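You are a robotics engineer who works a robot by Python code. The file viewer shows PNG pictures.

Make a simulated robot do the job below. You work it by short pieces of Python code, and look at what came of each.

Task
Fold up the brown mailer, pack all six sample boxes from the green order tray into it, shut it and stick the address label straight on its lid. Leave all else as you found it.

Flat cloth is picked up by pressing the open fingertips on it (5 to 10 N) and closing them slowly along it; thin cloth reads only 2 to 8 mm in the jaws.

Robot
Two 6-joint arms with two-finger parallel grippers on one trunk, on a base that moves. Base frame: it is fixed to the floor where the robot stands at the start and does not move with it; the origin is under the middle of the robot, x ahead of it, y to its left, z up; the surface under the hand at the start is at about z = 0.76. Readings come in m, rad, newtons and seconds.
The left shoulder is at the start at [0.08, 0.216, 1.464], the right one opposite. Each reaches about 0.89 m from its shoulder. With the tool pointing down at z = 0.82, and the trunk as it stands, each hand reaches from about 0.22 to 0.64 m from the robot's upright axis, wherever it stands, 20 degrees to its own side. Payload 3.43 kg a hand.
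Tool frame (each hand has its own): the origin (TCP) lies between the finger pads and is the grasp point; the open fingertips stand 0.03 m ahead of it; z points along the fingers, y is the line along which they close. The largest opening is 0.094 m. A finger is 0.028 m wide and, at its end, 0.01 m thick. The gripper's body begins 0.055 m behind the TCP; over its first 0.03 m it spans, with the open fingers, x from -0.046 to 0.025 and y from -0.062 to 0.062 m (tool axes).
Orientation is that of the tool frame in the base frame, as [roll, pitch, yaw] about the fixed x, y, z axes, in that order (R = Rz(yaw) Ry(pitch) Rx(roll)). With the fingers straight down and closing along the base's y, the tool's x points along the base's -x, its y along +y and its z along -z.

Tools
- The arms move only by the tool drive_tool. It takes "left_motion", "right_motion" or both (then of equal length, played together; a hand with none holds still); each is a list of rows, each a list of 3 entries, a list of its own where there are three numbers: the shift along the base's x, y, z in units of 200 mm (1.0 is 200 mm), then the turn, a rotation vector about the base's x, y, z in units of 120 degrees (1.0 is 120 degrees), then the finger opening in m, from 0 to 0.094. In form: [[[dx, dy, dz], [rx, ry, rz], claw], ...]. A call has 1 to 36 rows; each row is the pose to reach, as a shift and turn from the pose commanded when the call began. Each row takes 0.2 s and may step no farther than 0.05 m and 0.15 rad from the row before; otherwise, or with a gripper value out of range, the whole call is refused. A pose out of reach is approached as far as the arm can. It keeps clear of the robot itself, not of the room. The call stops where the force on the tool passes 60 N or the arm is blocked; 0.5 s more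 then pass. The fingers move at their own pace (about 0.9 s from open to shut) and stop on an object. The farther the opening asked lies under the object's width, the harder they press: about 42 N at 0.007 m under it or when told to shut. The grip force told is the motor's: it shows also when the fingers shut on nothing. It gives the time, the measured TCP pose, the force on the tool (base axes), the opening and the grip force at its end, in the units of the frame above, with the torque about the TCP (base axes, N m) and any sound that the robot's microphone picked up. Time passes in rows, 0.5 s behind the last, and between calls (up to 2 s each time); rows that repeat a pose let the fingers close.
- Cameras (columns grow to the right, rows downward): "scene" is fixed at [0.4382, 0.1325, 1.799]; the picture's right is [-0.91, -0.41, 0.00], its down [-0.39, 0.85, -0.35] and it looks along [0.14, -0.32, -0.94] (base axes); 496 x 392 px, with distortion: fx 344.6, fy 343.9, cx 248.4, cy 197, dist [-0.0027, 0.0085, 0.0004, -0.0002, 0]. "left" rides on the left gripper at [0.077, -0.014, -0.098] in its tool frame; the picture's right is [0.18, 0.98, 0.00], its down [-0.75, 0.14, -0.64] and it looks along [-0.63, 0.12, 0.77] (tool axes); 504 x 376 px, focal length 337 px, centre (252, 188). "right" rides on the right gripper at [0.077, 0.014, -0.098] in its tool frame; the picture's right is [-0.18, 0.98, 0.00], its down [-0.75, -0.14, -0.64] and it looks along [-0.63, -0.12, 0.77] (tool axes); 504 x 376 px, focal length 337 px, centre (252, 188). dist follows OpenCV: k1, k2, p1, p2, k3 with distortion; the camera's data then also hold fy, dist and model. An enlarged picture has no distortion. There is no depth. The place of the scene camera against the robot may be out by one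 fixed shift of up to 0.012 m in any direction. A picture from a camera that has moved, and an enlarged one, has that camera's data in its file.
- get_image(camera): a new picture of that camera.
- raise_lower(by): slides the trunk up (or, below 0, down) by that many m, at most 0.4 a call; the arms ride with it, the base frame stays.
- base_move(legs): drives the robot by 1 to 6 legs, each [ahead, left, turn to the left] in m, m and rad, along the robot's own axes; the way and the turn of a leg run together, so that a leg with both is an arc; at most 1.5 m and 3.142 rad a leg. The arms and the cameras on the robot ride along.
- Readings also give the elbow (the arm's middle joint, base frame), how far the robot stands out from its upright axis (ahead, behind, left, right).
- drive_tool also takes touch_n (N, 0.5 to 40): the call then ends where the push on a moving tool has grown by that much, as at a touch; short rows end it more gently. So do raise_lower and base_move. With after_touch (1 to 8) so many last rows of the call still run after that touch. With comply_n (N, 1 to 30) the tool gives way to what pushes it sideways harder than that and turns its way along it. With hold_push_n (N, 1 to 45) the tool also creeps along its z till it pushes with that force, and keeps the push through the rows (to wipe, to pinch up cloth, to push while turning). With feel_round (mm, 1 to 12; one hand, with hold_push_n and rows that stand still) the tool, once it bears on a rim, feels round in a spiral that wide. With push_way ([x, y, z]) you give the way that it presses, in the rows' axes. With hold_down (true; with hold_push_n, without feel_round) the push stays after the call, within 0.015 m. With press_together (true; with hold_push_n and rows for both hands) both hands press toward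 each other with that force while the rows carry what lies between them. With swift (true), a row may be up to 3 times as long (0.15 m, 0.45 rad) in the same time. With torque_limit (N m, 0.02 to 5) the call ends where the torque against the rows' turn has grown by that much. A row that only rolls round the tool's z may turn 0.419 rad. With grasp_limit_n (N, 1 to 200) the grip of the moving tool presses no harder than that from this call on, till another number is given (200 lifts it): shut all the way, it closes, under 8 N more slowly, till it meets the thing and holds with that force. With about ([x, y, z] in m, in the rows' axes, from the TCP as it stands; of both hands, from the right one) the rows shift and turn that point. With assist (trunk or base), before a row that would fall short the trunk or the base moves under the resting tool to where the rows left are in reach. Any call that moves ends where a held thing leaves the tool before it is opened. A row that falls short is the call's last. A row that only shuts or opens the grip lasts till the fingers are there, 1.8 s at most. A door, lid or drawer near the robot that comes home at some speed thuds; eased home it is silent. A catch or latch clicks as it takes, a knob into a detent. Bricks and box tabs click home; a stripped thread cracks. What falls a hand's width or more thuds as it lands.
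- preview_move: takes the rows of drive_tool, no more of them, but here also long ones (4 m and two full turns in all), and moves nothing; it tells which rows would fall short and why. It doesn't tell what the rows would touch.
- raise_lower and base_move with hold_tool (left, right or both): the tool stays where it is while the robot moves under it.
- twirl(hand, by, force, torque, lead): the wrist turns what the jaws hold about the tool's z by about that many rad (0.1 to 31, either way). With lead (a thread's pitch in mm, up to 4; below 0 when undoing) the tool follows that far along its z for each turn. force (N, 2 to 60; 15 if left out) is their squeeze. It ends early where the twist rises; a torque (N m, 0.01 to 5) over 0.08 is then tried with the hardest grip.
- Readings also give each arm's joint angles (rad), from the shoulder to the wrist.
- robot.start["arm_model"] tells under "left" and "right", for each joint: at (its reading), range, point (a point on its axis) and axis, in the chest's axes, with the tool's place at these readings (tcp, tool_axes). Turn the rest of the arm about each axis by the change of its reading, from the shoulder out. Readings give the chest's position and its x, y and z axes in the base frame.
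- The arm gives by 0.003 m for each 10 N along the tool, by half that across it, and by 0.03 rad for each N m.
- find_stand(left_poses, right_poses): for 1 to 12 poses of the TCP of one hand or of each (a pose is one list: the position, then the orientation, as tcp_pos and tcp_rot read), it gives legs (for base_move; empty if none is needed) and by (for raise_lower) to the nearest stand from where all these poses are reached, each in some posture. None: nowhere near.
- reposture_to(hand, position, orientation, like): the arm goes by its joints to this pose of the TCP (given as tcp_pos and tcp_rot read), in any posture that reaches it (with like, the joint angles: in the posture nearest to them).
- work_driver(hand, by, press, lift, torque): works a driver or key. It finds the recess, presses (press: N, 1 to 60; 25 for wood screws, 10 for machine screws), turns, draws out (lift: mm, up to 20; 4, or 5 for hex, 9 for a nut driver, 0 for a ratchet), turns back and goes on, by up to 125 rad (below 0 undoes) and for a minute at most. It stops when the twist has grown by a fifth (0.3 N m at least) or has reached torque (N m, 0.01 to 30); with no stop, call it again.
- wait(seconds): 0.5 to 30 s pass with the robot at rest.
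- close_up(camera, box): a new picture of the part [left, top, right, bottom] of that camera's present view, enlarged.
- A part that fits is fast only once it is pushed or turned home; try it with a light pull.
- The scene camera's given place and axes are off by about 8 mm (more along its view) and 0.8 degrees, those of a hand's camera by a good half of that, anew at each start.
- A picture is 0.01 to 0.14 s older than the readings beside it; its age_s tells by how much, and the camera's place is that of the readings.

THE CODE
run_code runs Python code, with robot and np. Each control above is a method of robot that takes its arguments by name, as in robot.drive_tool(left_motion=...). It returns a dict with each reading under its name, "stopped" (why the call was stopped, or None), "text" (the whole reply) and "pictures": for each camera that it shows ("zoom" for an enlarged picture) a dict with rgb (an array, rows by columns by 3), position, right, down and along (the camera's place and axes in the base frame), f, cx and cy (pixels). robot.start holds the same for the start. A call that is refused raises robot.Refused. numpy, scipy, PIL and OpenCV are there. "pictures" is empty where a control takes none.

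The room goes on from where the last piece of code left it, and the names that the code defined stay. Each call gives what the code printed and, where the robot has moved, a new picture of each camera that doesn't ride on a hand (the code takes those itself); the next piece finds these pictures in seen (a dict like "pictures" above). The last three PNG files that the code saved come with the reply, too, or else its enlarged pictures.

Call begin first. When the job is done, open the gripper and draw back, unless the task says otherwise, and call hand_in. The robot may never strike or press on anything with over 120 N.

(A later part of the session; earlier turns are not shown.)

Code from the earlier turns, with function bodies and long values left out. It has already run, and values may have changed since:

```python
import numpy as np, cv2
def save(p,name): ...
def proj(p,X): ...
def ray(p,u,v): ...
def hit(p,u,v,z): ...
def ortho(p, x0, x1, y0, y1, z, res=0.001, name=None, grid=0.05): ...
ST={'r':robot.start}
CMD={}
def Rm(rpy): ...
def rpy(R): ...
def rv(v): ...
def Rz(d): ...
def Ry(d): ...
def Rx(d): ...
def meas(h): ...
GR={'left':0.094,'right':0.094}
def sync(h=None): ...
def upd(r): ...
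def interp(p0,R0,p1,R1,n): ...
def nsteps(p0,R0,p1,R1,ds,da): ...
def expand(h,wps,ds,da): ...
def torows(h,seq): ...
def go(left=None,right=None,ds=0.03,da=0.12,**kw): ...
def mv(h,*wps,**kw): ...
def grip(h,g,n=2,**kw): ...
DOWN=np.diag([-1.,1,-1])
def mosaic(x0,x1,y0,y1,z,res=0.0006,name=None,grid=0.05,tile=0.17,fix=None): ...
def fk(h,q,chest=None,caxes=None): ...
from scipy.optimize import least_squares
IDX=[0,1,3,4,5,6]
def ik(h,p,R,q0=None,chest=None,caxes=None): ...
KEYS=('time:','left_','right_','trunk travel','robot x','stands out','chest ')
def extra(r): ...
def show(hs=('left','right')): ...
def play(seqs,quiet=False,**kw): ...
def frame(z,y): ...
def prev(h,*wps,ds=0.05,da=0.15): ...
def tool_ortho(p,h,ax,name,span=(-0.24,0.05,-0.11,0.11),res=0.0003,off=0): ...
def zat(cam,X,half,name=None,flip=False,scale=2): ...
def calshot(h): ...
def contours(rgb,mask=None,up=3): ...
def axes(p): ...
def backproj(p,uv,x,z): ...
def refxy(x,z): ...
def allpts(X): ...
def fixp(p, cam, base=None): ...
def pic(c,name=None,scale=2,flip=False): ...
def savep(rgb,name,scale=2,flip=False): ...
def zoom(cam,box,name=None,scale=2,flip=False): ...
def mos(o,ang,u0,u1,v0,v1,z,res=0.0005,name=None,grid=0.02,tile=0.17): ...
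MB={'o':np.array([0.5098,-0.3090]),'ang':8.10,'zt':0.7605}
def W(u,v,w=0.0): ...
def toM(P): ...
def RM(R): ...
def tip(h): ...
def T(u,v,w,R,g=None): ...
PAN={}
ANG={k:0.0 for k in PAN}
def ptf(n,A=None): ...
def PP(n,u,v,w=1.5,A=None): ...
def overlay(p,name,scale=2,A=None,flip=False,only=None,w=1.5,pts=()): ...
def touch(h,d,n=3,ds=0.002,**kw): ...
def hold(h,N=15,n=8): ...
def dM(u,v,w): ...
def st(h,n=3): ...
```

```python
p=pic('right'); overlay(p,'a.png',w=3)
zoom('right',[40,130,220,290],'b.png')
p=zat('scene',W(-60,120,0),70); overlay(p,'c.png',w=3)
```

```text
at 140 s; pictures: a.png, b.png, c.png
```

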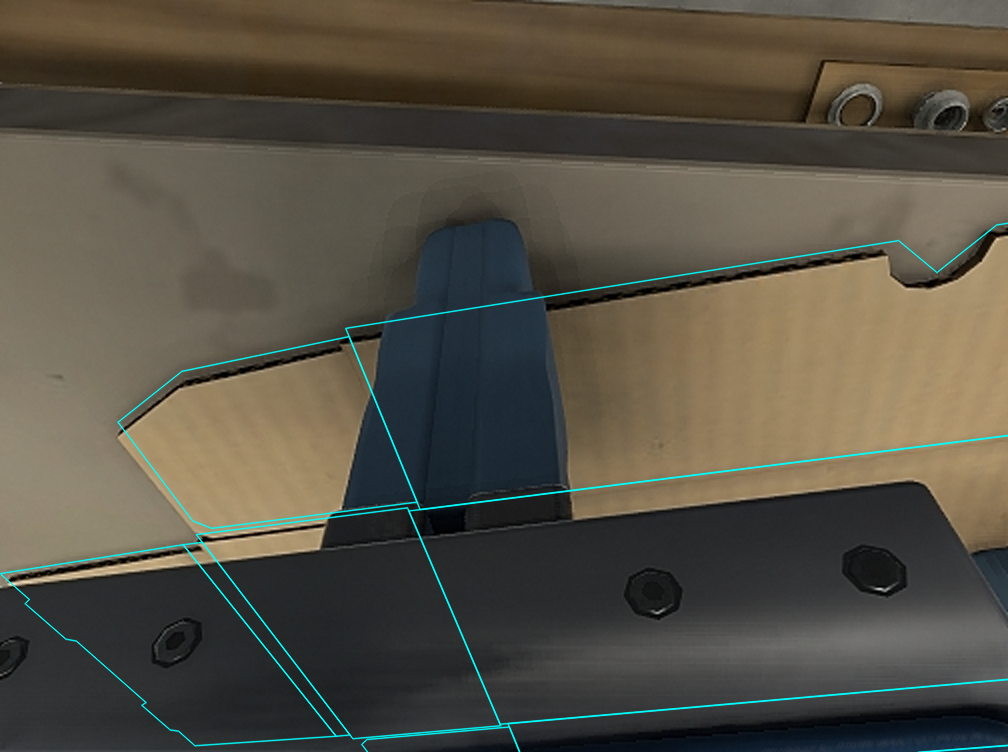

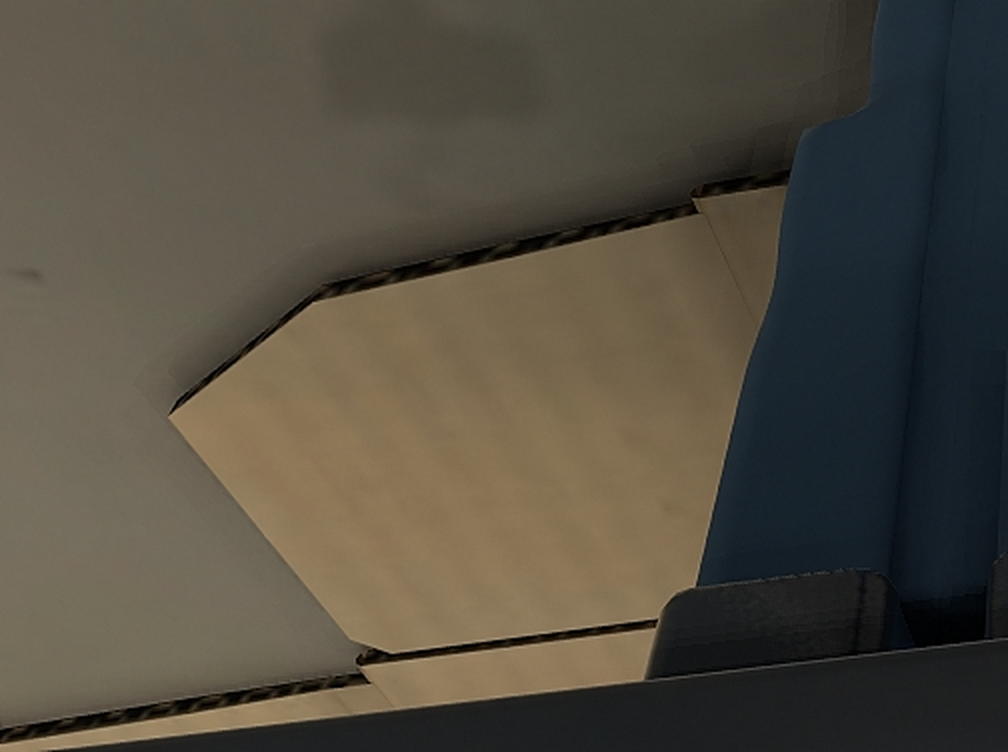

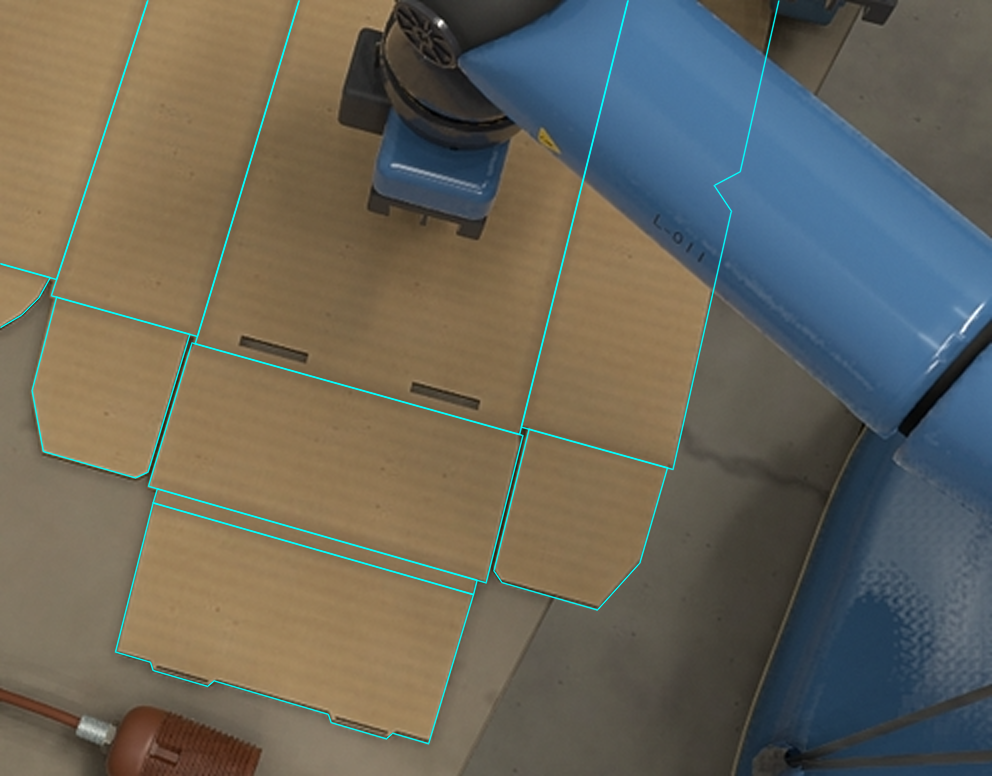

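```python
mv('right',T(-162,-90,9,DOWN),quiet=True)
mv('left',T(-10,30,20,DOWN),T(-10,25,20,DOWN,0.094),quiet=True); grip('left',0.094,4,quiet=True)
mv('left',T(-10,25,6,DOWN),quiet=True); hold('left',25,8)
mv('right',T(-162,-90,2.5,DOWN),ds=0.002,quiet=True); st('right')
p=pic('right'); overlay(p,'a.png',w=3)
for u,w in ((-156,2.5),(-153,2.5),(-151,2.5),(-149.5,2.5)):
    mv('right',T(u,-90,w,DOWN),ds=0.001,quiet=True); st('right')
```

```text
L p [ 0.4963 -0.2867  0.7925] z [ 0.  0. -1.] y [-0.14  0.99  0.  ] F [-4.6, 1.3, 25.2] T [0.0, 0.14, -0.04] w 0.0937 g 0.1 q [-0.4   0.43  1.05  0.   -1.48  0.54] err [0. 0. 0.]
   tip M [-10.2  24.    2.5]
right tipM [-160.2  -89.3    0.7] cmd [-162.   -90.     2.5] F(M) [-0.5  1.  -1.1] 
right tipM [-155.   -90.6    0.4] cmd [-156.   -90.     2.5] F(M) [ 0.  -0.7 -0.2] 
right tipM [-152.6  -89.8    0.5] cmd [-153.   -90.     2.5] F(M) [-2.3  0.5 -0.1] 
right tipM [-151.7  -90.8    1.9] cmd [-151.   -90.     2.5] F(M) [-5.1 -1.8 -0.1] 
right tipM [-149.9  -89.7    1.4] cmd [-149.5  -90.     2.5] F(M) [-7.6 -3.4 -0.8]
at 154 s; pictures: scene, a.png
```

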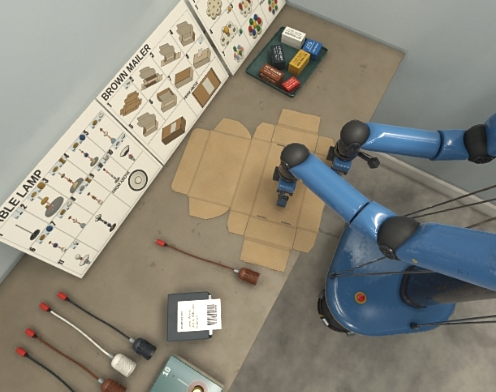

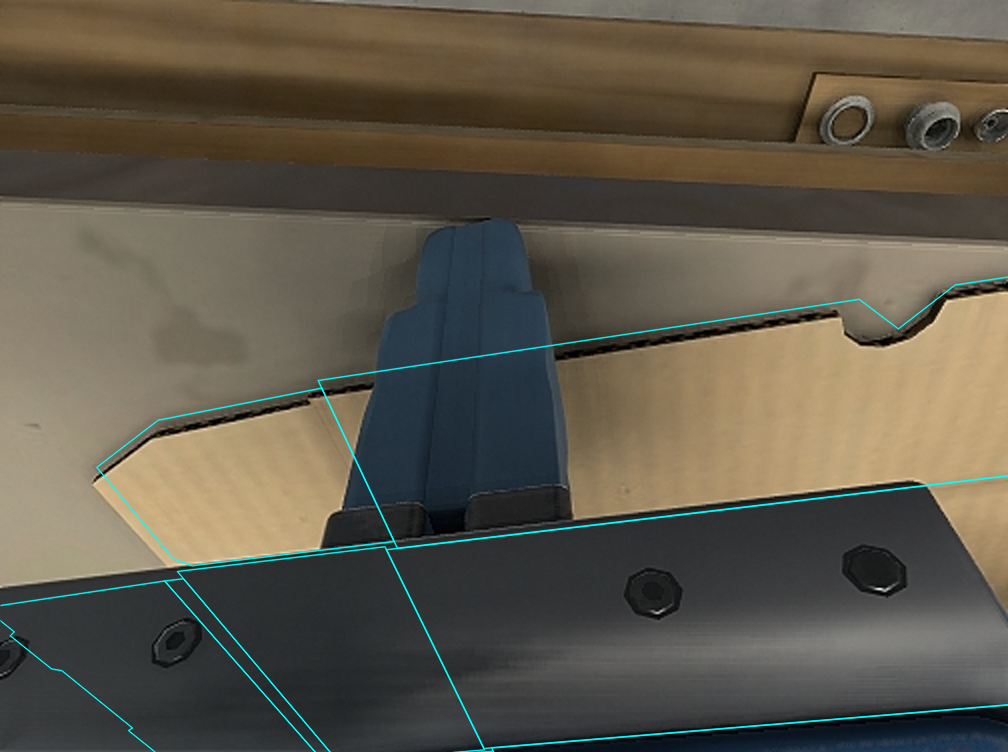

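```python
for th in (3,7,12,18,25):
    t=np.radians(th)
    mv('right',T(-149.5+66.5*(1-np.cos(t)),-90,2.5+66.5*np.sin(t),DOWN),ds=0.002,quiet=True); F=st('right')
    if F[0]>-0.8: break
p=pic('right'); ANG['F']=th; overlay(p,'a.png',w=3)
```

```text
right tipM [-149.8  -89.8    3.5] cmd [-149.4  -90.     6. ] F(M) [-6.5 -2.6 -1.9] 
right tipM [-146.9  -90.4    7.7] cmd [-149.   -90.    10.6] F(M) [ 0.2  0.5 -0.5]
at 157 s; pictures: scene, a.png
```

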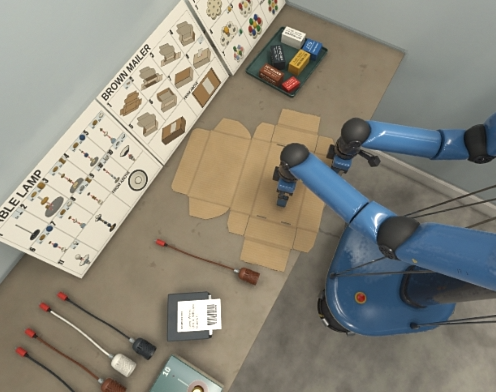

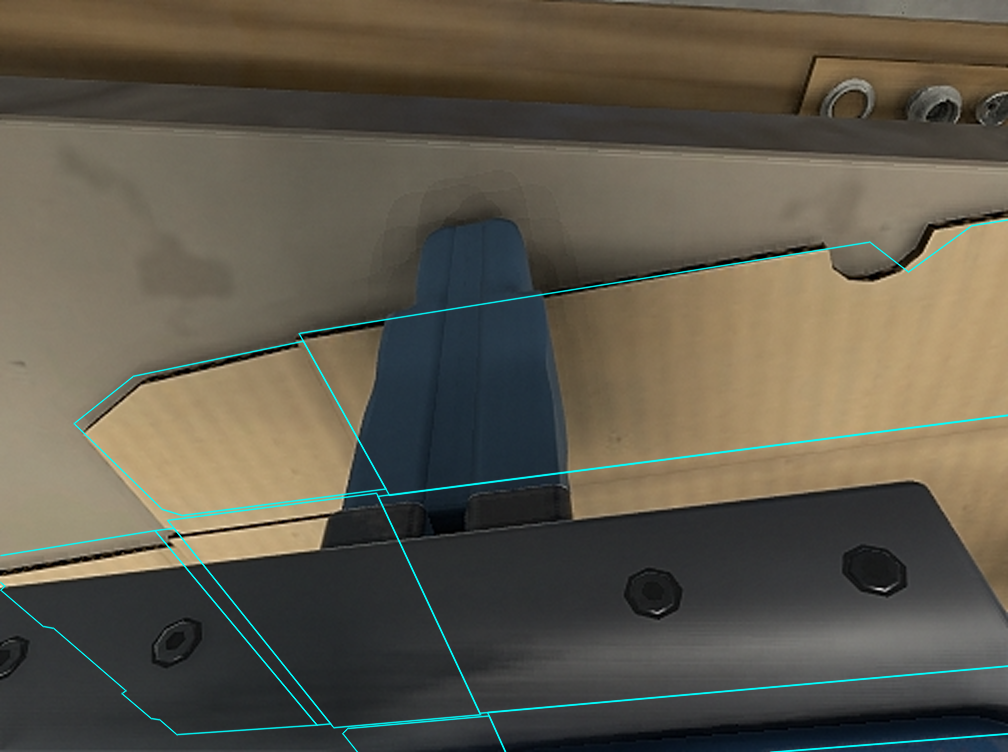

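```python
mv('right',T(-165,-90,40,DOWN),([0.33,-0.52,0.90],DOWN),quiet=True)
hold('left',9,6)
p,R=CMD['left']
r=mv('left',(p+[-0.055,-0.012,0],Rz(-9.3)@R),ds=0.003,hold_push_n=9)
p,R=CMD['left']
mv('left',(p+[0,0,0.05],None),([0.36,0.03,0.90],DOWN),quiet=True)
M1=mos((0.455,-0.32),0,-0.16,0.37,-0.30,0.30,0.763,0.0005,'a.png')
```

```text
L p [ 0.4976 -0.287   0.7931] z [ 0.  0. -1.] y [-0.14  0.99  0.  ] F [1.4, 0.8, 8.9] T [-0.05, -0.02, 0.1] w 0.0937 g 0.0 q [-0.4   0.42  1.06  0.   -1.49  0.54] err [0. 0. 0.]
   tip M [-8.9 23.5  3.1]
L p [ 0.4424 -0.2986  0.793 ] z [-0. -0. -1.] y [ 0.02  1.   -0.  ] F [3.7, 0.2, 7.6] T [0.08, -0.07, 0.04] w 0.0938 g 0.1 q [-0.47  0.27  1.29  0.   -1.56  0.45] err [0. 0. 0.]
at 168 s; pictures: scene, a.png
```

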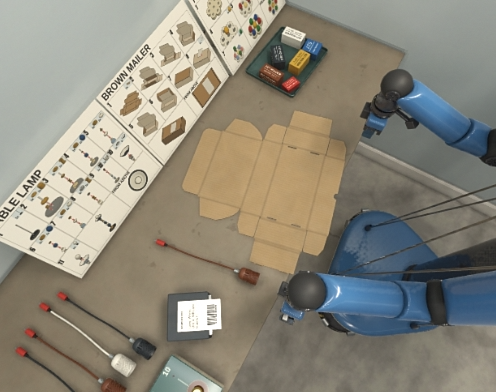

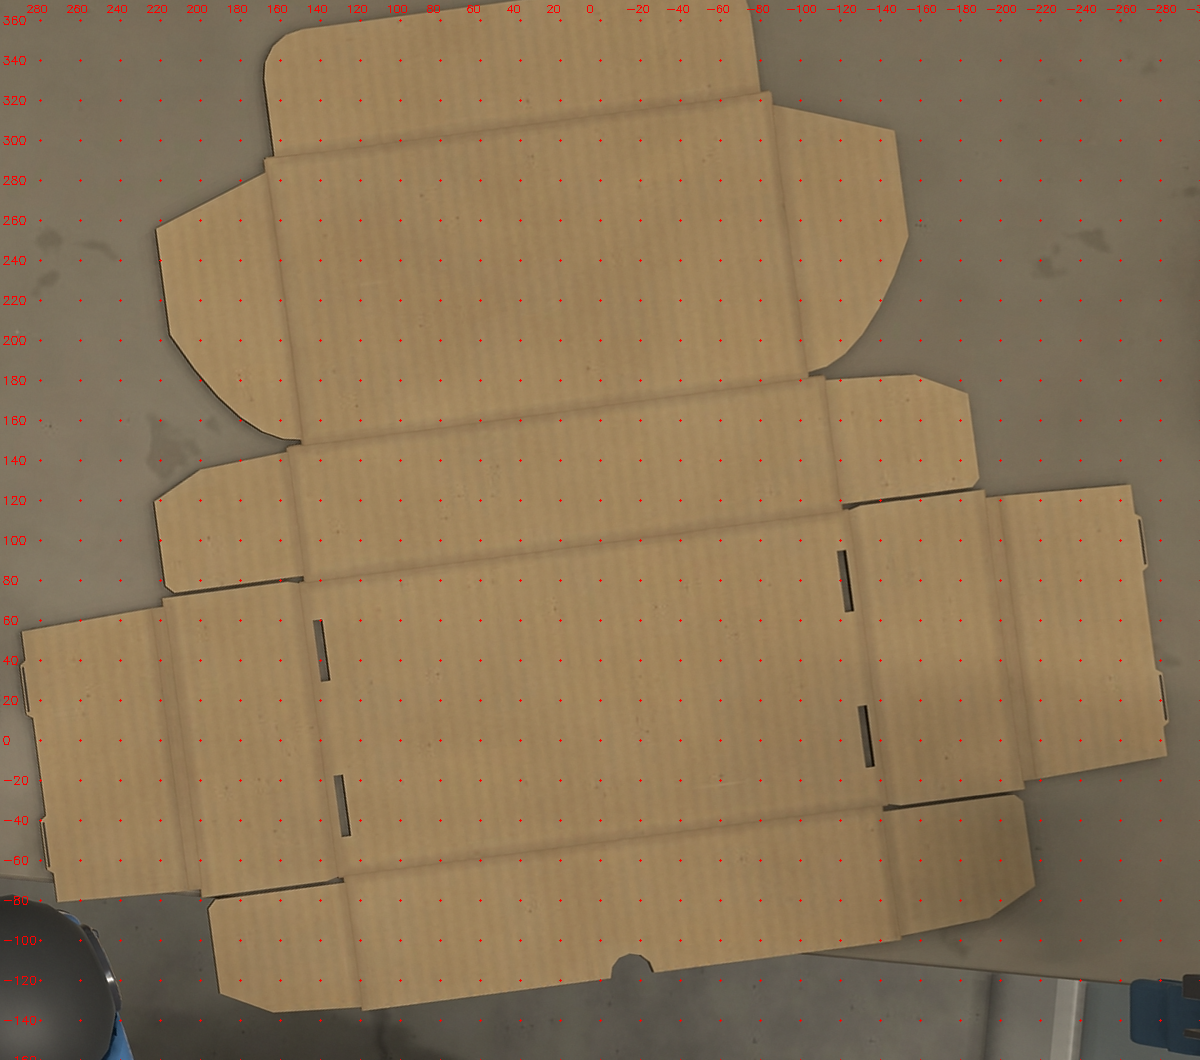

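```python
MB['o']=np.array([0.4783,-0.3168]); MB['ang']=7.6; ANG['F']=0
def base(dx=0,dy=0,dth=0,**kw):
    r=upd(robot.base_move(legs=[[dx,dy,dth]],**kw)); sync(); print(r['robot x, y, heading'],r['stopped'],extra(r)); return r
def trunk(by,**kw):
    r=upd(robot.raise_lower(by=by,**kw)); sync(); print(r['chest position'],r['stopped'],extra(r)); return r
base(-0.10); trunk(-0.03)
def TC(u,v,w,R,c,g=None):
    # put tool point c (mm, tool axes, relative to tip centre) at M point
    Rw=RM(R); return (W(u,v,w)-Rw@(np.array(c,float)/1000+[0,0,0.03]),Rw,g)
R60=Ry(-60)@DOWN
go(right=[T(20,-65,60,DOWN,0.094),T(20,-65,7,DOWN)],quiet=True); hold('right',20,8)
grip('left',0.0,5,quiet=True)
prev('left',TC(-175,70,60,R60,(-14,0,0)),TC(-175,70,-10,R60,(-14,0,0)),TC(-130,70,-10,R60,(-14,0,0)))
```

```text
[-0.1401, -0.3087, 0.002] None []
[-0.1389, -0.31, 1.3492] None []
R p [ 0.5087 -0.3808  0.7931] z [ 0. -0. -1.] y [-0.13  0.99 -0.  ] F [-6.0, -0.7, 18.9] T [-0.05, 0.13, -0.01] w 0.0942 g 0.0 q [-0.25  0.91  0.28  0.   -1.18  0.12] err [0. 0. 0.]
  > right hand out of reach, approached as far as the arm can: row 3 (row 3: the arm is stretched; short by 0.0 m and 0.0 rad)
   tip M [ 21.7 -67.5   3.1]
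every row is in reach
at 178 s; pictures: scene
```

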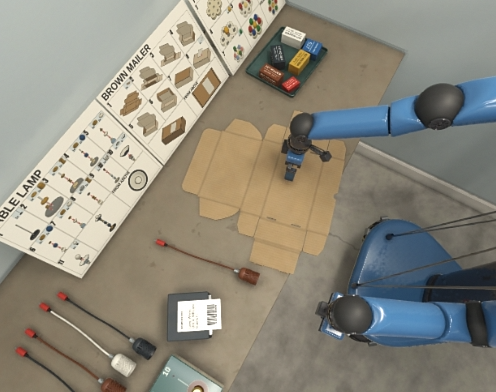

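```python
mv('right',T(-5,-65,70,DOWN),quiet=True); trunk(-0.04)
mv('right',T(-5,-65,7,DOWN),quiet=True); hold('right',22,8)
r=mv('left',TC(-175,70,60,R60,(-14,0,0)),TC(-175,70,-12,R60,(-14,0,0)))
r=mv('left',TC(-135,70,-12,R60,(-14,0,0)),ds=0.008); st('left',5)
def Fpose(th,v=70,r=55):
    t=np.radians(th); phi=np.clip(60-max(th-20,0)*60/75,0,60)
    u=-74-r*np.cos(t)-1.5*np.sin(t); w=1.5+r*np.sin(t)-1.5*np.cos(t)
    return TC(u,v,w,Ry(-phi)@DOWN,(-14,0,0))
for th in (-8,-4,0,5,10,20,30,40):
    mv('left',Fpose(th),ds=0.004,quiet=True); print(th,end=' '); st('left',5)
pic('left','a.png',flip=True)
```

```text
!! off target right [ 0.026   0.0001 -0.0679] 0.003
R p [ 0.5079 -0.3818  0.7921] z [ 0. -0. -1.] y [-0.13  0.99 -0.  ] F [1.8, 0.2, 5.9] T [-0.05, 0.01, 0.02] w 0.0942 g 0.0 q [-0.25  1.03  0.02  0.   -1.04  0.12] err [0. 0. 0.]
  > right hand out of reach, approached as far as the arm can: row 1 (row 1: joint 3 at its end (1 is at the shoulder); short by 0.018 m and 0.0 rad)
[-0.1374, -0.3084, 1.3259] the force on the tool passed its limit at 70 N (the readings are from after the stop); the commanded pose is now the measured one ['stops so far: 1, the hardest at 70 N', 'stopped: the force on the tool passed its limit at 70 N (the readings are from after the stop); the commanded pose is now the measured one', 'the right hand was carried 0.011 m aside']
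!! off target right [ 0.0356  0.0036 -0.0042] 0.002
R p [ 0.5175 -0.3783  0.7928] z [-0.  0. -1.] y [-0.13  0.99  0.  ] F [1.0, 1.7, 9.0] T [-0.13, -0.08, 0.04] w 0.0942 g 0.1 q [-0.25  1.06  0.01  0.   -1.07  0.12] err [0. 0. 0.]
  > right hand out of reach, approached as far as the arm can: row 1 (row 1: joint 3 at its end (1 is at the shoulder); short by 0.02 m and 0.0 rad)
  > stops so far: 1, the hardest at 70 N
R p [ 0.5175 -0.3783  0.7927] z [-0.  0. -1.] y [-0.13  0.99  0.  ] F [-3.4, -1.5, 21.5] T [-0.12, -0.02, 0.05] w 0.0942 g 0.1 q [-0.25  1.02  0.09  0.   -1.12  0.12] err [0. 0. 0.]
  > stops so far: 1, the hardest at 70 N
   tip M [ 30.7 -66.1   2.7]
L p [ 0.2599 -0.2749  0.7525] z [ 0.86  0.12 -0.49] y [-0.14  0.99  0.  ] F [0.4, -0.3, 0.6] T [-0.01, -0.01, -0.03] w 0.0 g 29.2 q [-0.96 -0.24  1.57 -1.1  -1.04  1.55] err [-3.   0.   1.6]
  > stops so far: 1, the hardest at 70 N
L p [ 0.2999 -0.2698  0.7542] z [ 0.86  0.12 -0.49] y [-0.14  0.99  0.  ] F [0.1, -1.4, 0.1] T [0.01, -0.02, -0.02] w 0.0 g 29.5 q [-0.83 -0.18  1.52 -1.09 -0.93  1.47] err [-2.6 -0.2  3.3]
  > stops so far: 1, the hardest at 70 N
left tipM [-144.5   70.1  -20.5] cmd [-142.    70.   -24.1] F(M) [ 0.1 -0.6 -0.5] 
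-8 left tipM [-137.7   69.9  -18.6] cmd [-135.3   70.   -19.8] F(M) [-0.5 -0.2 -0.3] 
-4 left tipM [-137.5   69.8  -13.2] cmd [-135.8   70.   -16. ] F(M) [0.3 0.9 0. ] 
0 left tipM [-139.6   70.2  -10. ] cmd [-136.    70.   -12.1] F(M) [-0.9  0.1 -1.1] 
5 left tipM [-137.8   70.8   -5.4] cmd [-135.9   70.    -7.3] F(M) [-1.6  0.3 -2.5] 
10 left tipM [-138.5   70.1   -1.5] cmd [-135.4   70.    -2.6] F(M) [-1.4  0.8 -3.4] 
20 left tipM [-134.8   69.1    8.2] cmd [-133.2   70.     6.8] F(M) [-1.9  1.1 -4. ] 
30 left tipM [-134.3   68.9   17.2] cmd [-131.    70.    16.7] F(M) [-2.3  1.7 -4.6] 
40 left tipM [-130.6   69.5   28.5] cmd [-127.2   70.    26. ] F(M) [-4.1  0.8 -3.3]
at 204 s; hardest force stop 70 N; pictures: scene, a.png
```

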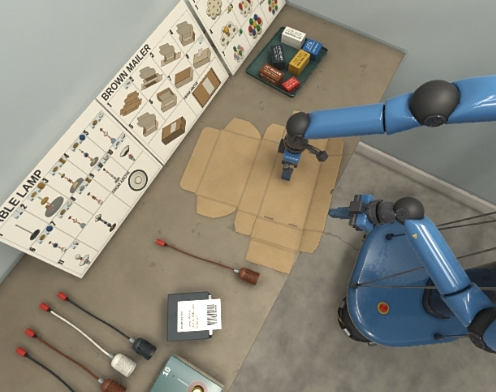

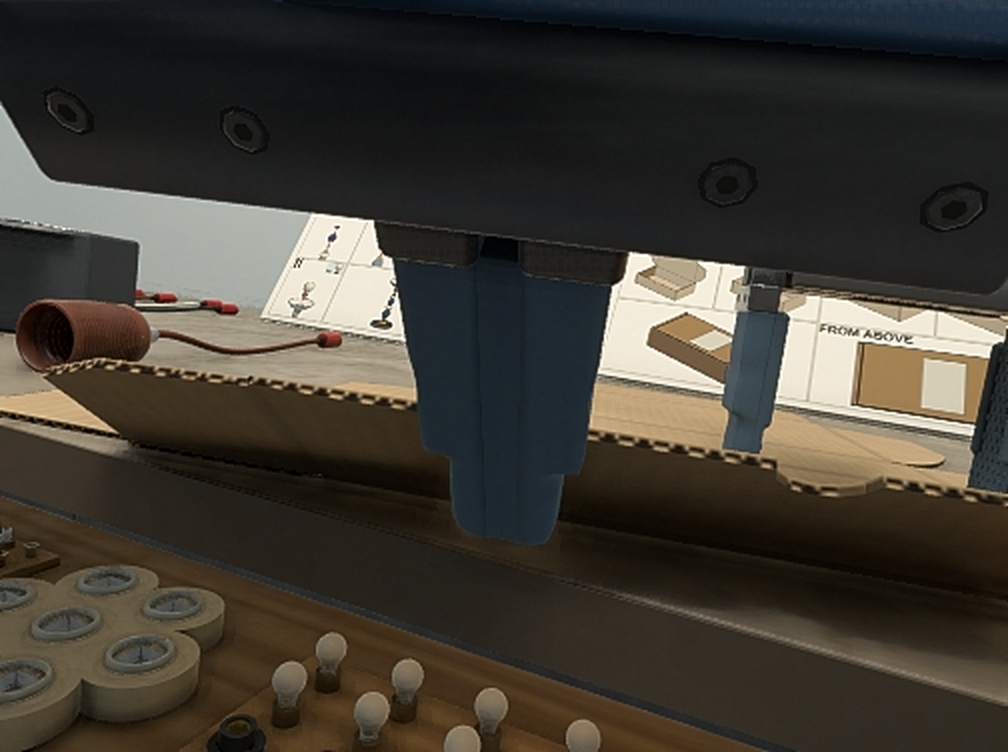

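```python
class Halt(Exception): pass
_play=play
def play(seqs,quiet=False,soft=False,**kw):
    # own reach check first
    for h in seqs:
        q=ST['r'][h+'_joint angles']; s=seqs[h]
        for k in sorted(set(list(range(0,len(s),4))+[len(s)-1])):
            q,e=ik(h,s[k][0],s[k][1],q)
            if e>0.004 or q[3]<0.5: raise Halt('reach %s row %d err %.4f q %s'%(h,k,e,np.round(q[IDX],2)))
    r=_play(seqs,quiet=quiet,**kw)
    if r['bad'] and not soft and not ('touch_n' in kw and r['stopped'] and 'as much as was asked' in r['stopped']): raise Halt('move fault')
    return r
def extra(r):
    return [l for l in r['text'].split('\n') if not l.startswith(KEYS) and 'joints allow' not in l and l.strip() and not l.startswith('stops so far') and not l.startswith('stopped')]
mv('left',Fpose(20),Fpose(0),ds=0.005,quiet=True)
mv('left',TC(-165,70,-2,R60,(-14,0,0)),quiet=True)
pic('left','a.png',flip=True)
trunk(0.08); show()
p,R=meas('right')
q,e=ik('right',p+[-0.03,0,0.02],R,[-0.25,0.6,0,0.9,0,-1.5,0.12]); print(q,e)
r=upd(robot.reposture_to(hand='right',position=list(p+[-0.03,0,0.02]),orientation=list(rpy(R)),like=list(q))); sync(); show()
```

```text
[-0.1379, -0.31, 1.405] None []
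L p [ 0.2701 -0.2723  0.8423] z [ 0.86  0.12 -0.5 ] y [-0.13  0.99 -0.  ] F [-0.1, -0.4, 0.6] T [0.0, -0.01, 0.01] w 0.0 g 29.2 q [-0.92 -0.24  1.61 -1.08 -1.03  1.49] err [0. 0. 0.]
R p [ 0.5154 -0.379   0.8641] z [-0.01  0.   -1.  ] y [-0.13  0.99  0.  ] F [0.1, -0.5, 0.2] T [0.03, -0.04, -0.03] w 0.0942 g 0.1 q [-0.25  1.01  0.09  0.   -1.11  0.12] err [0. 0. 0.]
[-0.26152744  0.64843163  0.          0.88211725  0.00463074 -1.53726544  0.12807354] 1.654493877875757e-13
L p [ 0.2704 -0.2721  0.8423] z [ 0.86  0.12 -0.5 ] y [-0.13  0.99 -0.  ] F [0.9, -0.6, 0.3] T [0.02, 0.03, 0.0] w 0.0 g 29.8 q [-0.92 -0.24  1.61 -1.08 -1.03  1.49] err [0. 0. 0.]
R p [ 0.4873 -0.3765  0.8825] z [-0.01  0.   -1.  ] y [-0.13  0.99  0.  ] F [-0.4, 0.2, -0.3] T [0.01, 0.01, -0.01] w 0.0942 g 0.0 q [-0.26  0.67  0.85  0.   -1.52  0.13] err [0. 0. 0.]
at 210 s; pictures: scene, a.png
```

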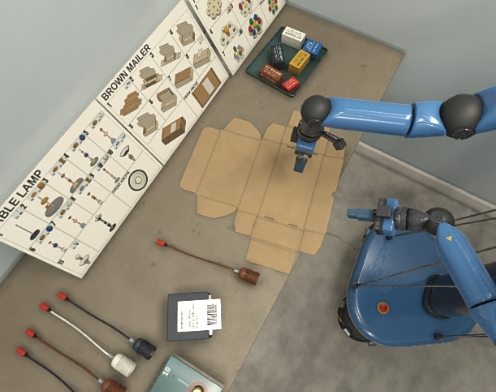

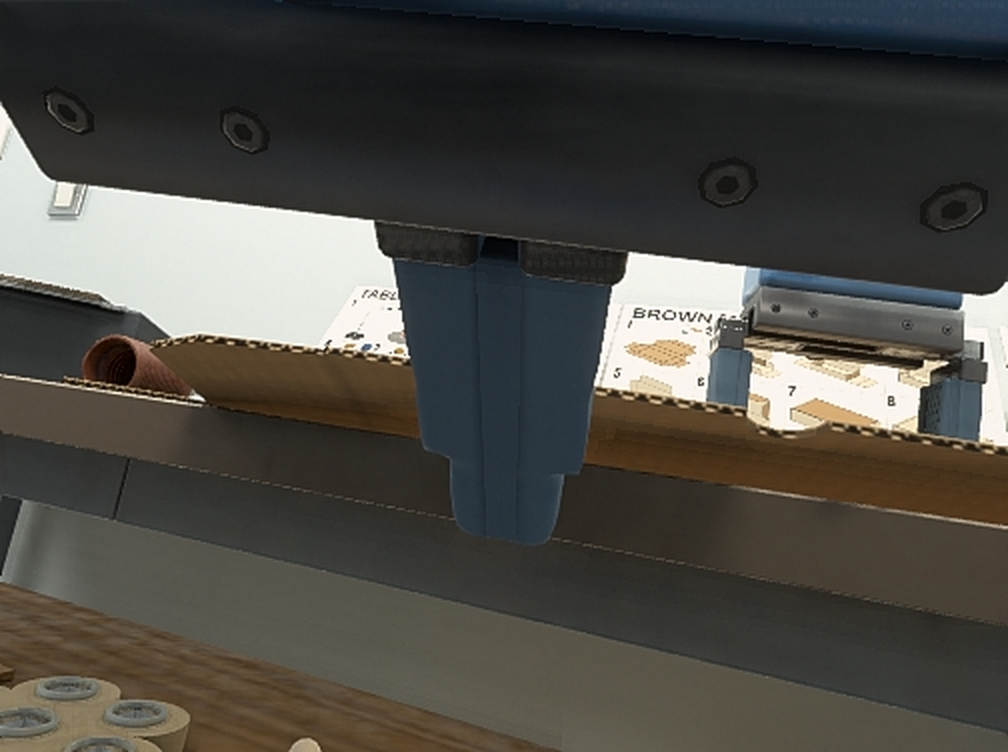

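```python
from matplotlib.path import Path as MPath
```

```text
Traceback (most recent call last):
  File "code28", line 2, in <module>
    from matplotlib.path import Path as MPath
ModuleNotFoundError: No module named 'matplotlib'
at 210 s; pictures: none, as the robot has not moved
```

```python
def inpoly(poly,x,y):
    poly=np.asarray(poly,float); ins=np.zeros(len(x),bool); n=len(poly)
    for i in range(n):
        x1,y1=poly[i]; x2,y2=poly[(i+1)%n]
        if y1==y2: continue
        ins^=((y1>y)!=(y2>y))&(x<(x2-x1)*(y-y1)/(y2-y1)+x1)
    return ins
def onhinge(n,a,b):
    for k,(par,hp,ax,_) in PAN.items():
        if par is None or (k!=n and par!=n): continue
        i=0 if ax[0]==0 else 1
        if abs(a[i]-hp[i])<0.1 and abs(b[i]-hp[i])<0.1: return True
    return False
SAMP={}
for n in PAN:
    o=np.array(PAN[n][3],float); S=[]
    area=0.5*np.sum(o[:,0]*np.roll(o[:,1],-1)-np.roll(o[:,0],-1)*o[:,1])
    for a,b in zip(o,np.roll(o,-1,0)):
        L=np.linalg.norm(b-a)
        if L<7: continue
        t=(b-a)/L; nr=np.array([t[1],-t[0]])*np.sign(area); k=max(1,int(L/5))
        for s in (np.arange(k)+0.5)/k: S.append([*(a+(b-a)*s),*nr,onhinge(n,a,b)])
    if n=='base':
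        for sv in (1,-1):
            for su in (1,-1):
                for u in np.linspace(26,52,6): S+= [[su*u,sv*130,0,sv,0],[su*u,sv*134.5,0,-sv,0]]
                for v in (131.5,133): S+=[[su*24,sv*v,su,0,0],[su*54.5,sv*v,-su,0,0]]*2
    SAMP[n]=np.array(S,float).reshape(-1,5)
def wtf(n,mb,A):
    R,t=ptf(n,A); Z=Rz(mb[2]); return Z@R/1000., Z@t/1000.+np.array([mb[0],mb[1],MB['zt']])
def visible(P,cam,own,mb,A):
    vis=np.ones(len(P),bool)
    for n in PAN:
        if n==own: continue
        R,t=wtf(n,mb,A); Ri=np.linalg.inv(R); c=Ri@(cam-t); Q=(P-t)@Ri.T
        with np.errstate(all='ignore'): s=(1.5-c[2])/(Q[:,2]-c[2])
        H=c+(Q-c)*s[:,None]; vis&=~((s>0)&(s<1)&(np.linalg.norm(H-Q,axis=1)>3)&inpoly(PAN[n][3],H[:,0],H[:,1]))
    return vis
def fit(pics,free=(),pose=True,rng=(12,8,5,3,2,2),verbose=True,skip=()):
    free=list(free); x=np.r_[MB['o'],MB['ang'],[ANG[k] for k in free]]; x0=x.copy()
    def unp(x):
        A=dict(ANG); A.update(zip(free,x[3:])); return x[:3],A
    pre=[]
    for p in pics:
        f=cv2.GaussianBlur(p['rgb'].astype(np.float32),(0,0),0.7)
        chrom=(f[...,0]-f[...,2])/(f.sum(2)+20); pre.append((np.log(np.maximum(f[...,0]-0.6*f[...,2],0)+12),chrom))
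    for rg in rng:
        mb,A=unp(x); obs=[]
        for p,(S,chrom) in zip(pics,pre):
            for n in PAN:
                sm=SAMP[n]
                if n in skip or not len(sm): continue
                sm=sm[sm[:,4]==0]
                if not len(sm): continue
                R,t=wtf(n,mb,A); c=np.linalg.inv(R)@(p['position']-t); w=3.0 if c[2]>1.5 else 0.0
                if abs(c[2])/np.linalg.norm(c-np.r_[sm[:,:2].mean(0),0])<0.08: continue
                L=np.c_[sm[:,:2],np.full(len(sm),w)]; P=L@R.T+t
                dep=(P-p['position'])@p['along']; ok=(dep>0.04)&visible(P,p['position'],n,mb,A)
                uv=proj(p,P); tg=proj(p,(L+np.c_[-sm[:,3],sm[:,2],0*sm[:,0]])@R.T+t)-uv; ot=proj(p,(L+np.c_[sm[:,2:4],0*sm[:,0]])@R.T+t)-uv
                N=np.c_[-tg[:,1],tg[:,0]]; N/=np.linalg.norm(N,axis=1)[:,None]+1e-9; N*=np.sign((N*ot).sum(1))[:,None]
                H,Wd=S.shape; ok&=(uv[:,0]>3)&(uv[:,0]<Wd-4)&(uv[:,1]>3)&(uv[:,1]<H-4)
                if not ok.any(): continue
                L,uv,N,dep=L[ok],uv[ok],N[ok],dep[ok]; pm=p['f']/dep/1000
                ss=np.linspace(-1,1,61)[None,:]*np.maximum(rg*pm,2.5)[:,None]
                def sam(I,d): return cv2.remap(I,(uv[:,0:1]+N[:,0:1]*(ss+d)).astype(np.float32),(uv[:,1:2]+N[:,1:2]*(ss+d)).astype(np.float32),cv2.INTER_LINEAR,borderMode=cv2.BORDER_REPLICATE)
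                g=(sam(S,-1)-sam(S,1))*(sam(chrom,-2.5)>0.11)*(sam(chrom,2)>-0.03)
                g=np.minimum(g,0.5+0.1*g)*(1-0.5*np.abs(np.linspace(-1,1,61)))[None,:]; j=g.argmax(1); gm=g.max(1); k=gm>0.1
                if k.any(): obs.append((p,n,L[k],(uv+N*ss[np.arange(len(j)),j][:,None])[k],N[k],pm[k]))
        def f(x):
            mb,A=unp(x); tf={}; e=[]
            for p,n,L,q,N,pm in obs:
                if n not in tf: tf[n]=wtf(n,mb,A)
                R,t=tf[n]; e.append(((proj(p,L@R.T+t)-q)*N).sum(1)/pm)
            return np.r_[np.concatenate(e),(x[:3]-x0[:3])/(np.array([0.01,0.01,3]) if pose else np.array([1e-6,1e-6,1e-4]))*0.5,(x[3:]-x0[3:])/30]
        s=least_squares(f,x,loss='cauchy',f_scale=max(rg/4,0.6),x_scale=np.r_[0.001,0.001,0.3,[1]*len(free)],max_nfev=12); x=s.x
    MB['o']=x[:2].copy(); MB['ang']=x[2]; ANG.update(zip(free,x[3:]))
    if verbose: print('fit o',np.round(x[:2],4),'ang %.2f'%x[2],{k:round(ANG[k],1) for k in free},'n',len(s.fun),'med',np.round(np.median(np.abs(s.fun)),2))
def scene_set():
    return [zat('scene',W(0,150,20),55),zat('scene',W(0,-150,20),55),zat('scene',W(60,0,40),105)]
MB['o']=MB['o']+[0.009,0.002]; ANG['F']=18
ps=scene_set()+[pic('left')]
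fit(ps,['F'])
overlay(ps[2],'a.png',w=3); overlay(ps[3],'b.png',flip=True)
```

```text
fit o [ 0.4858 -0.315 ] ang 6.63 {'F': np.float64(13.4)} n 1119 med 0.12
at 210 s; pictures: a.png, b.png
```

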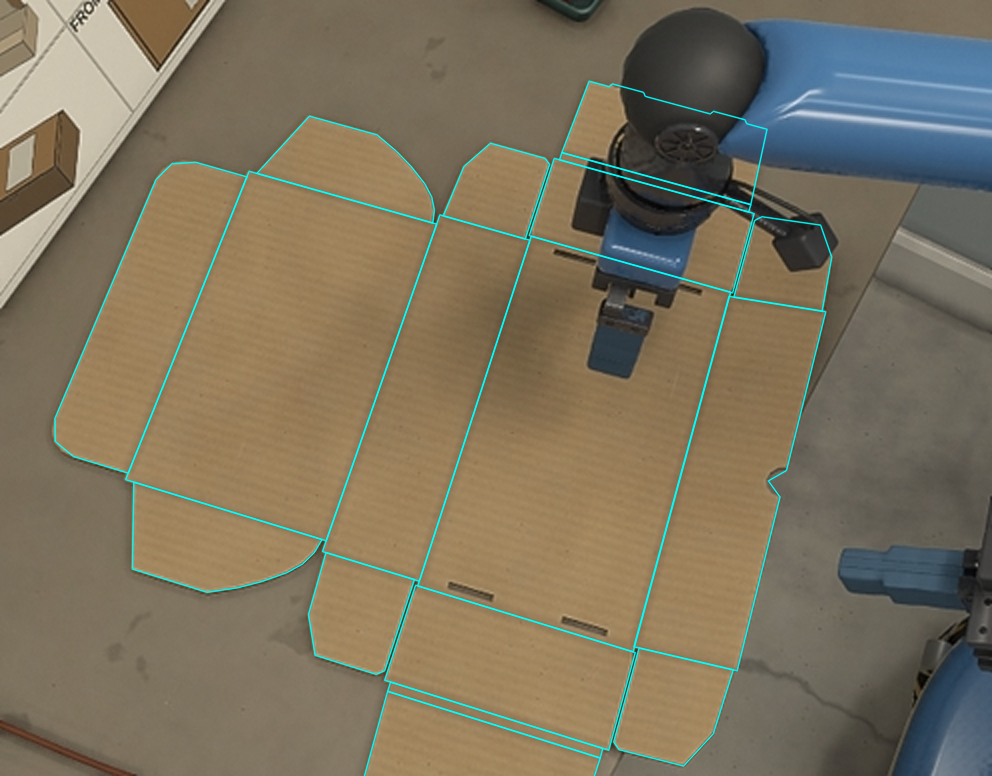

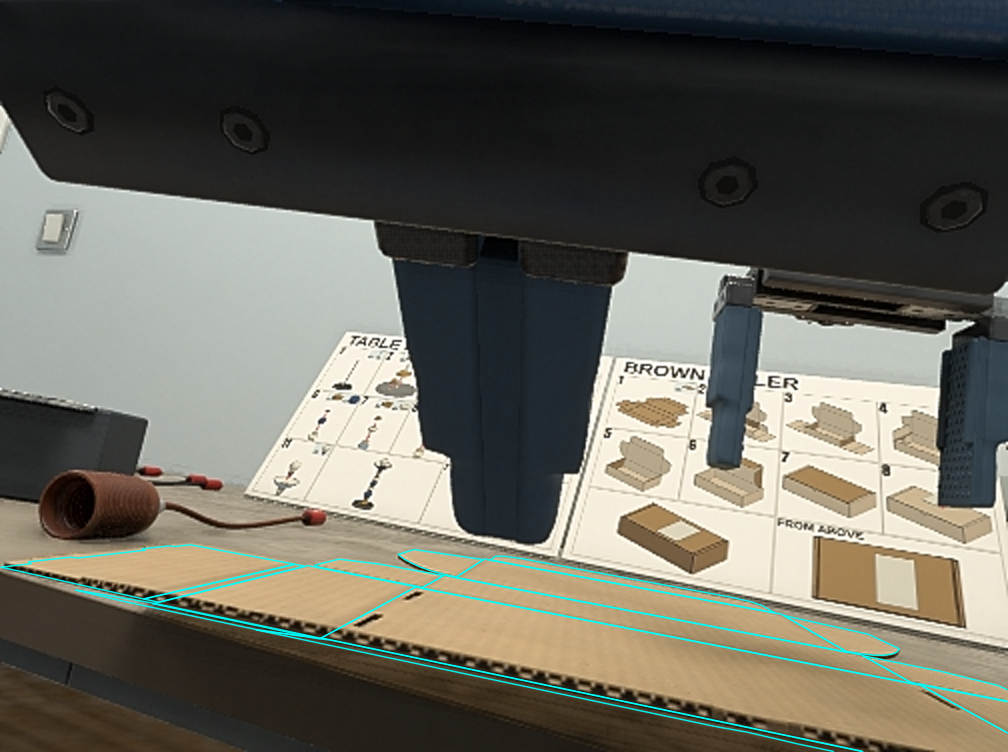

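```python
def base(dx=0,dy=0,dth=0,**kw):
    r=upd(robot.base_move(legs=[[dx,dy,dth]],**kw)); sync(); print('base',r['robot x, y, heading'],r['stopped'],extra(r))
    if r['stopped']: raise Halt('base')
    return r
def trunk(by,**kw):
    r=upd(robot.raise_lower(by=by,**kw)); sync(); print('trunk',r['chest position'],r['stopped'],extra(r))
    if r['stopped']: raise Halt('trunk')
    return r
base(0.03,hold_tool='both'); trunk(-0.08,hold_tool='both'); show()
mv('right',T(-5,-65,30,DOWN),quiet=True); mv('right',T(-5,-65,7,DOWN),ds=0.01,quiet=True); hold('right',22,8)
mv('left',TC(-175,70,30,R60,(-14,0,0)),TC(-170,70,-2,R60,(-14,0,0)),quiet=True); mv('left',Fpose(2),ds=0.01,quiet=True)
for th in (15,25,35,45,60,75,90,100):
    mv('left',Fpose(th),ds=0.005,quiet=True); print(th,end=' '); st('left',5)
```

```text
base [-0.1093, -0.3091, -0.005] None []
trunk [-0.1097, -0.3105, 1.3278] None []
L p [ 0.2706 -0.2724  0.8426] z [ 0.86  0.12 -0.5 ] y [-0.13  0.99  0.  ] F [-0.7, 0.3, -0.3] T [0.02, 0.01, 0.0] w 0.0 g 29.5 q [-1.02 -0.33  1.93 -1.   -1.23  1.33] err [0. 0. 0.]
R p [ 0.4871 -0.3798  0.883 ] z [-0.01  0.   -1.  ] y [-0.13  0.99  0.  ] F [0.6, -0.6, 0.1] T [-0.02, -0.01, -0.01] w 0.0942 g 0.0 q [-0.28  0.56  1.29  0.   -1.85  0.15] err [0. 0. 0.]
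R p [ 0.488  -0.3787  0.7928] z [ 0. -0. -1.] y [-0.12  0.99 -0.  ] F [-3.0, -2.7, 24.6] T [0.0, 0.23, 0.0] w 0.0941 g 0.1 q [-0.28  0.55  1.01  0.   -1.56  0.16] err [0. 0. 0.]
   tip M [ -5.  -63.5   2.8]
15 left tipM [-136.8   69.5    2. ] cmd [-134.5   70.     2.2] F(M) [-0.4  0.2 -0.4] 
25 left tipM [-134.1   72.2   13.2] cmd [-132.3   70.    11.8] F(M) [-1.1  0.5 -4. ] 
35 left tipM [-131.5   70.2   22.5] cmd [-129.3   70.    21.4] F(M) [-0.9  0.6 -3.2] 
45 left tipM [-125.8   70.7   32.3] cmd [-124.7   70.    30.3] F(M) [-1.9  1.  -3.9] 
60 left tipM [-117.1   71.    43.5] cmd [-115.2   70.    41.8] F(M) [-3.   0.  -3.2] 
75 left tipM [-106.    71.3   51.6] cmd [-103.1   70.    50.4] F(M) [-2.3 -0.7 -2.2] 
90 left tipM [-92.4  70.8  56.8] cmd [-89.5  70.   55.5] F(M) [-4.5  1.7 -1.5] 
100 left tipM [-82.3  70.8  58.5] cmd [-79.9  70.   55.9] F(M) [-3.9 -0.1  1.4]
at 239 s; pictures: scene
```

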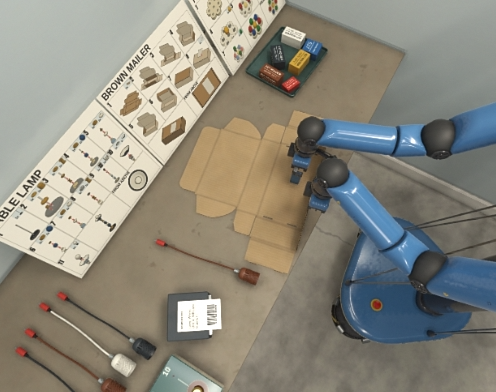

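```python
ANG['F']=96
p=pic('left'); q=pic('right'); fit([p,q]+scene_set(),['F']); 
mv('left',T(-135,70,60,DOWN),ds=0.006,quiet=True)
ANG['F']=84
p=pic('left'); q=pic('right'); ps=scene_set(); fit([p,q]+ps,['F']); overlay(p,'a.png',flip=True); overlay(ps[0],'b.png'); overlay(q,'c.png',flip=True)
```

```text
fit o [ 0.4876 -0.3145] ang 6.16 {'F': np.float64(95.2)} n 734 med 0.12
fit o [ 0.4876 -0.3144] ang 6.15 {'F': np.float64(106.0)} n 731 med 0.12
at 241 s; pictures: scene, a.png, b.png, c.png
```

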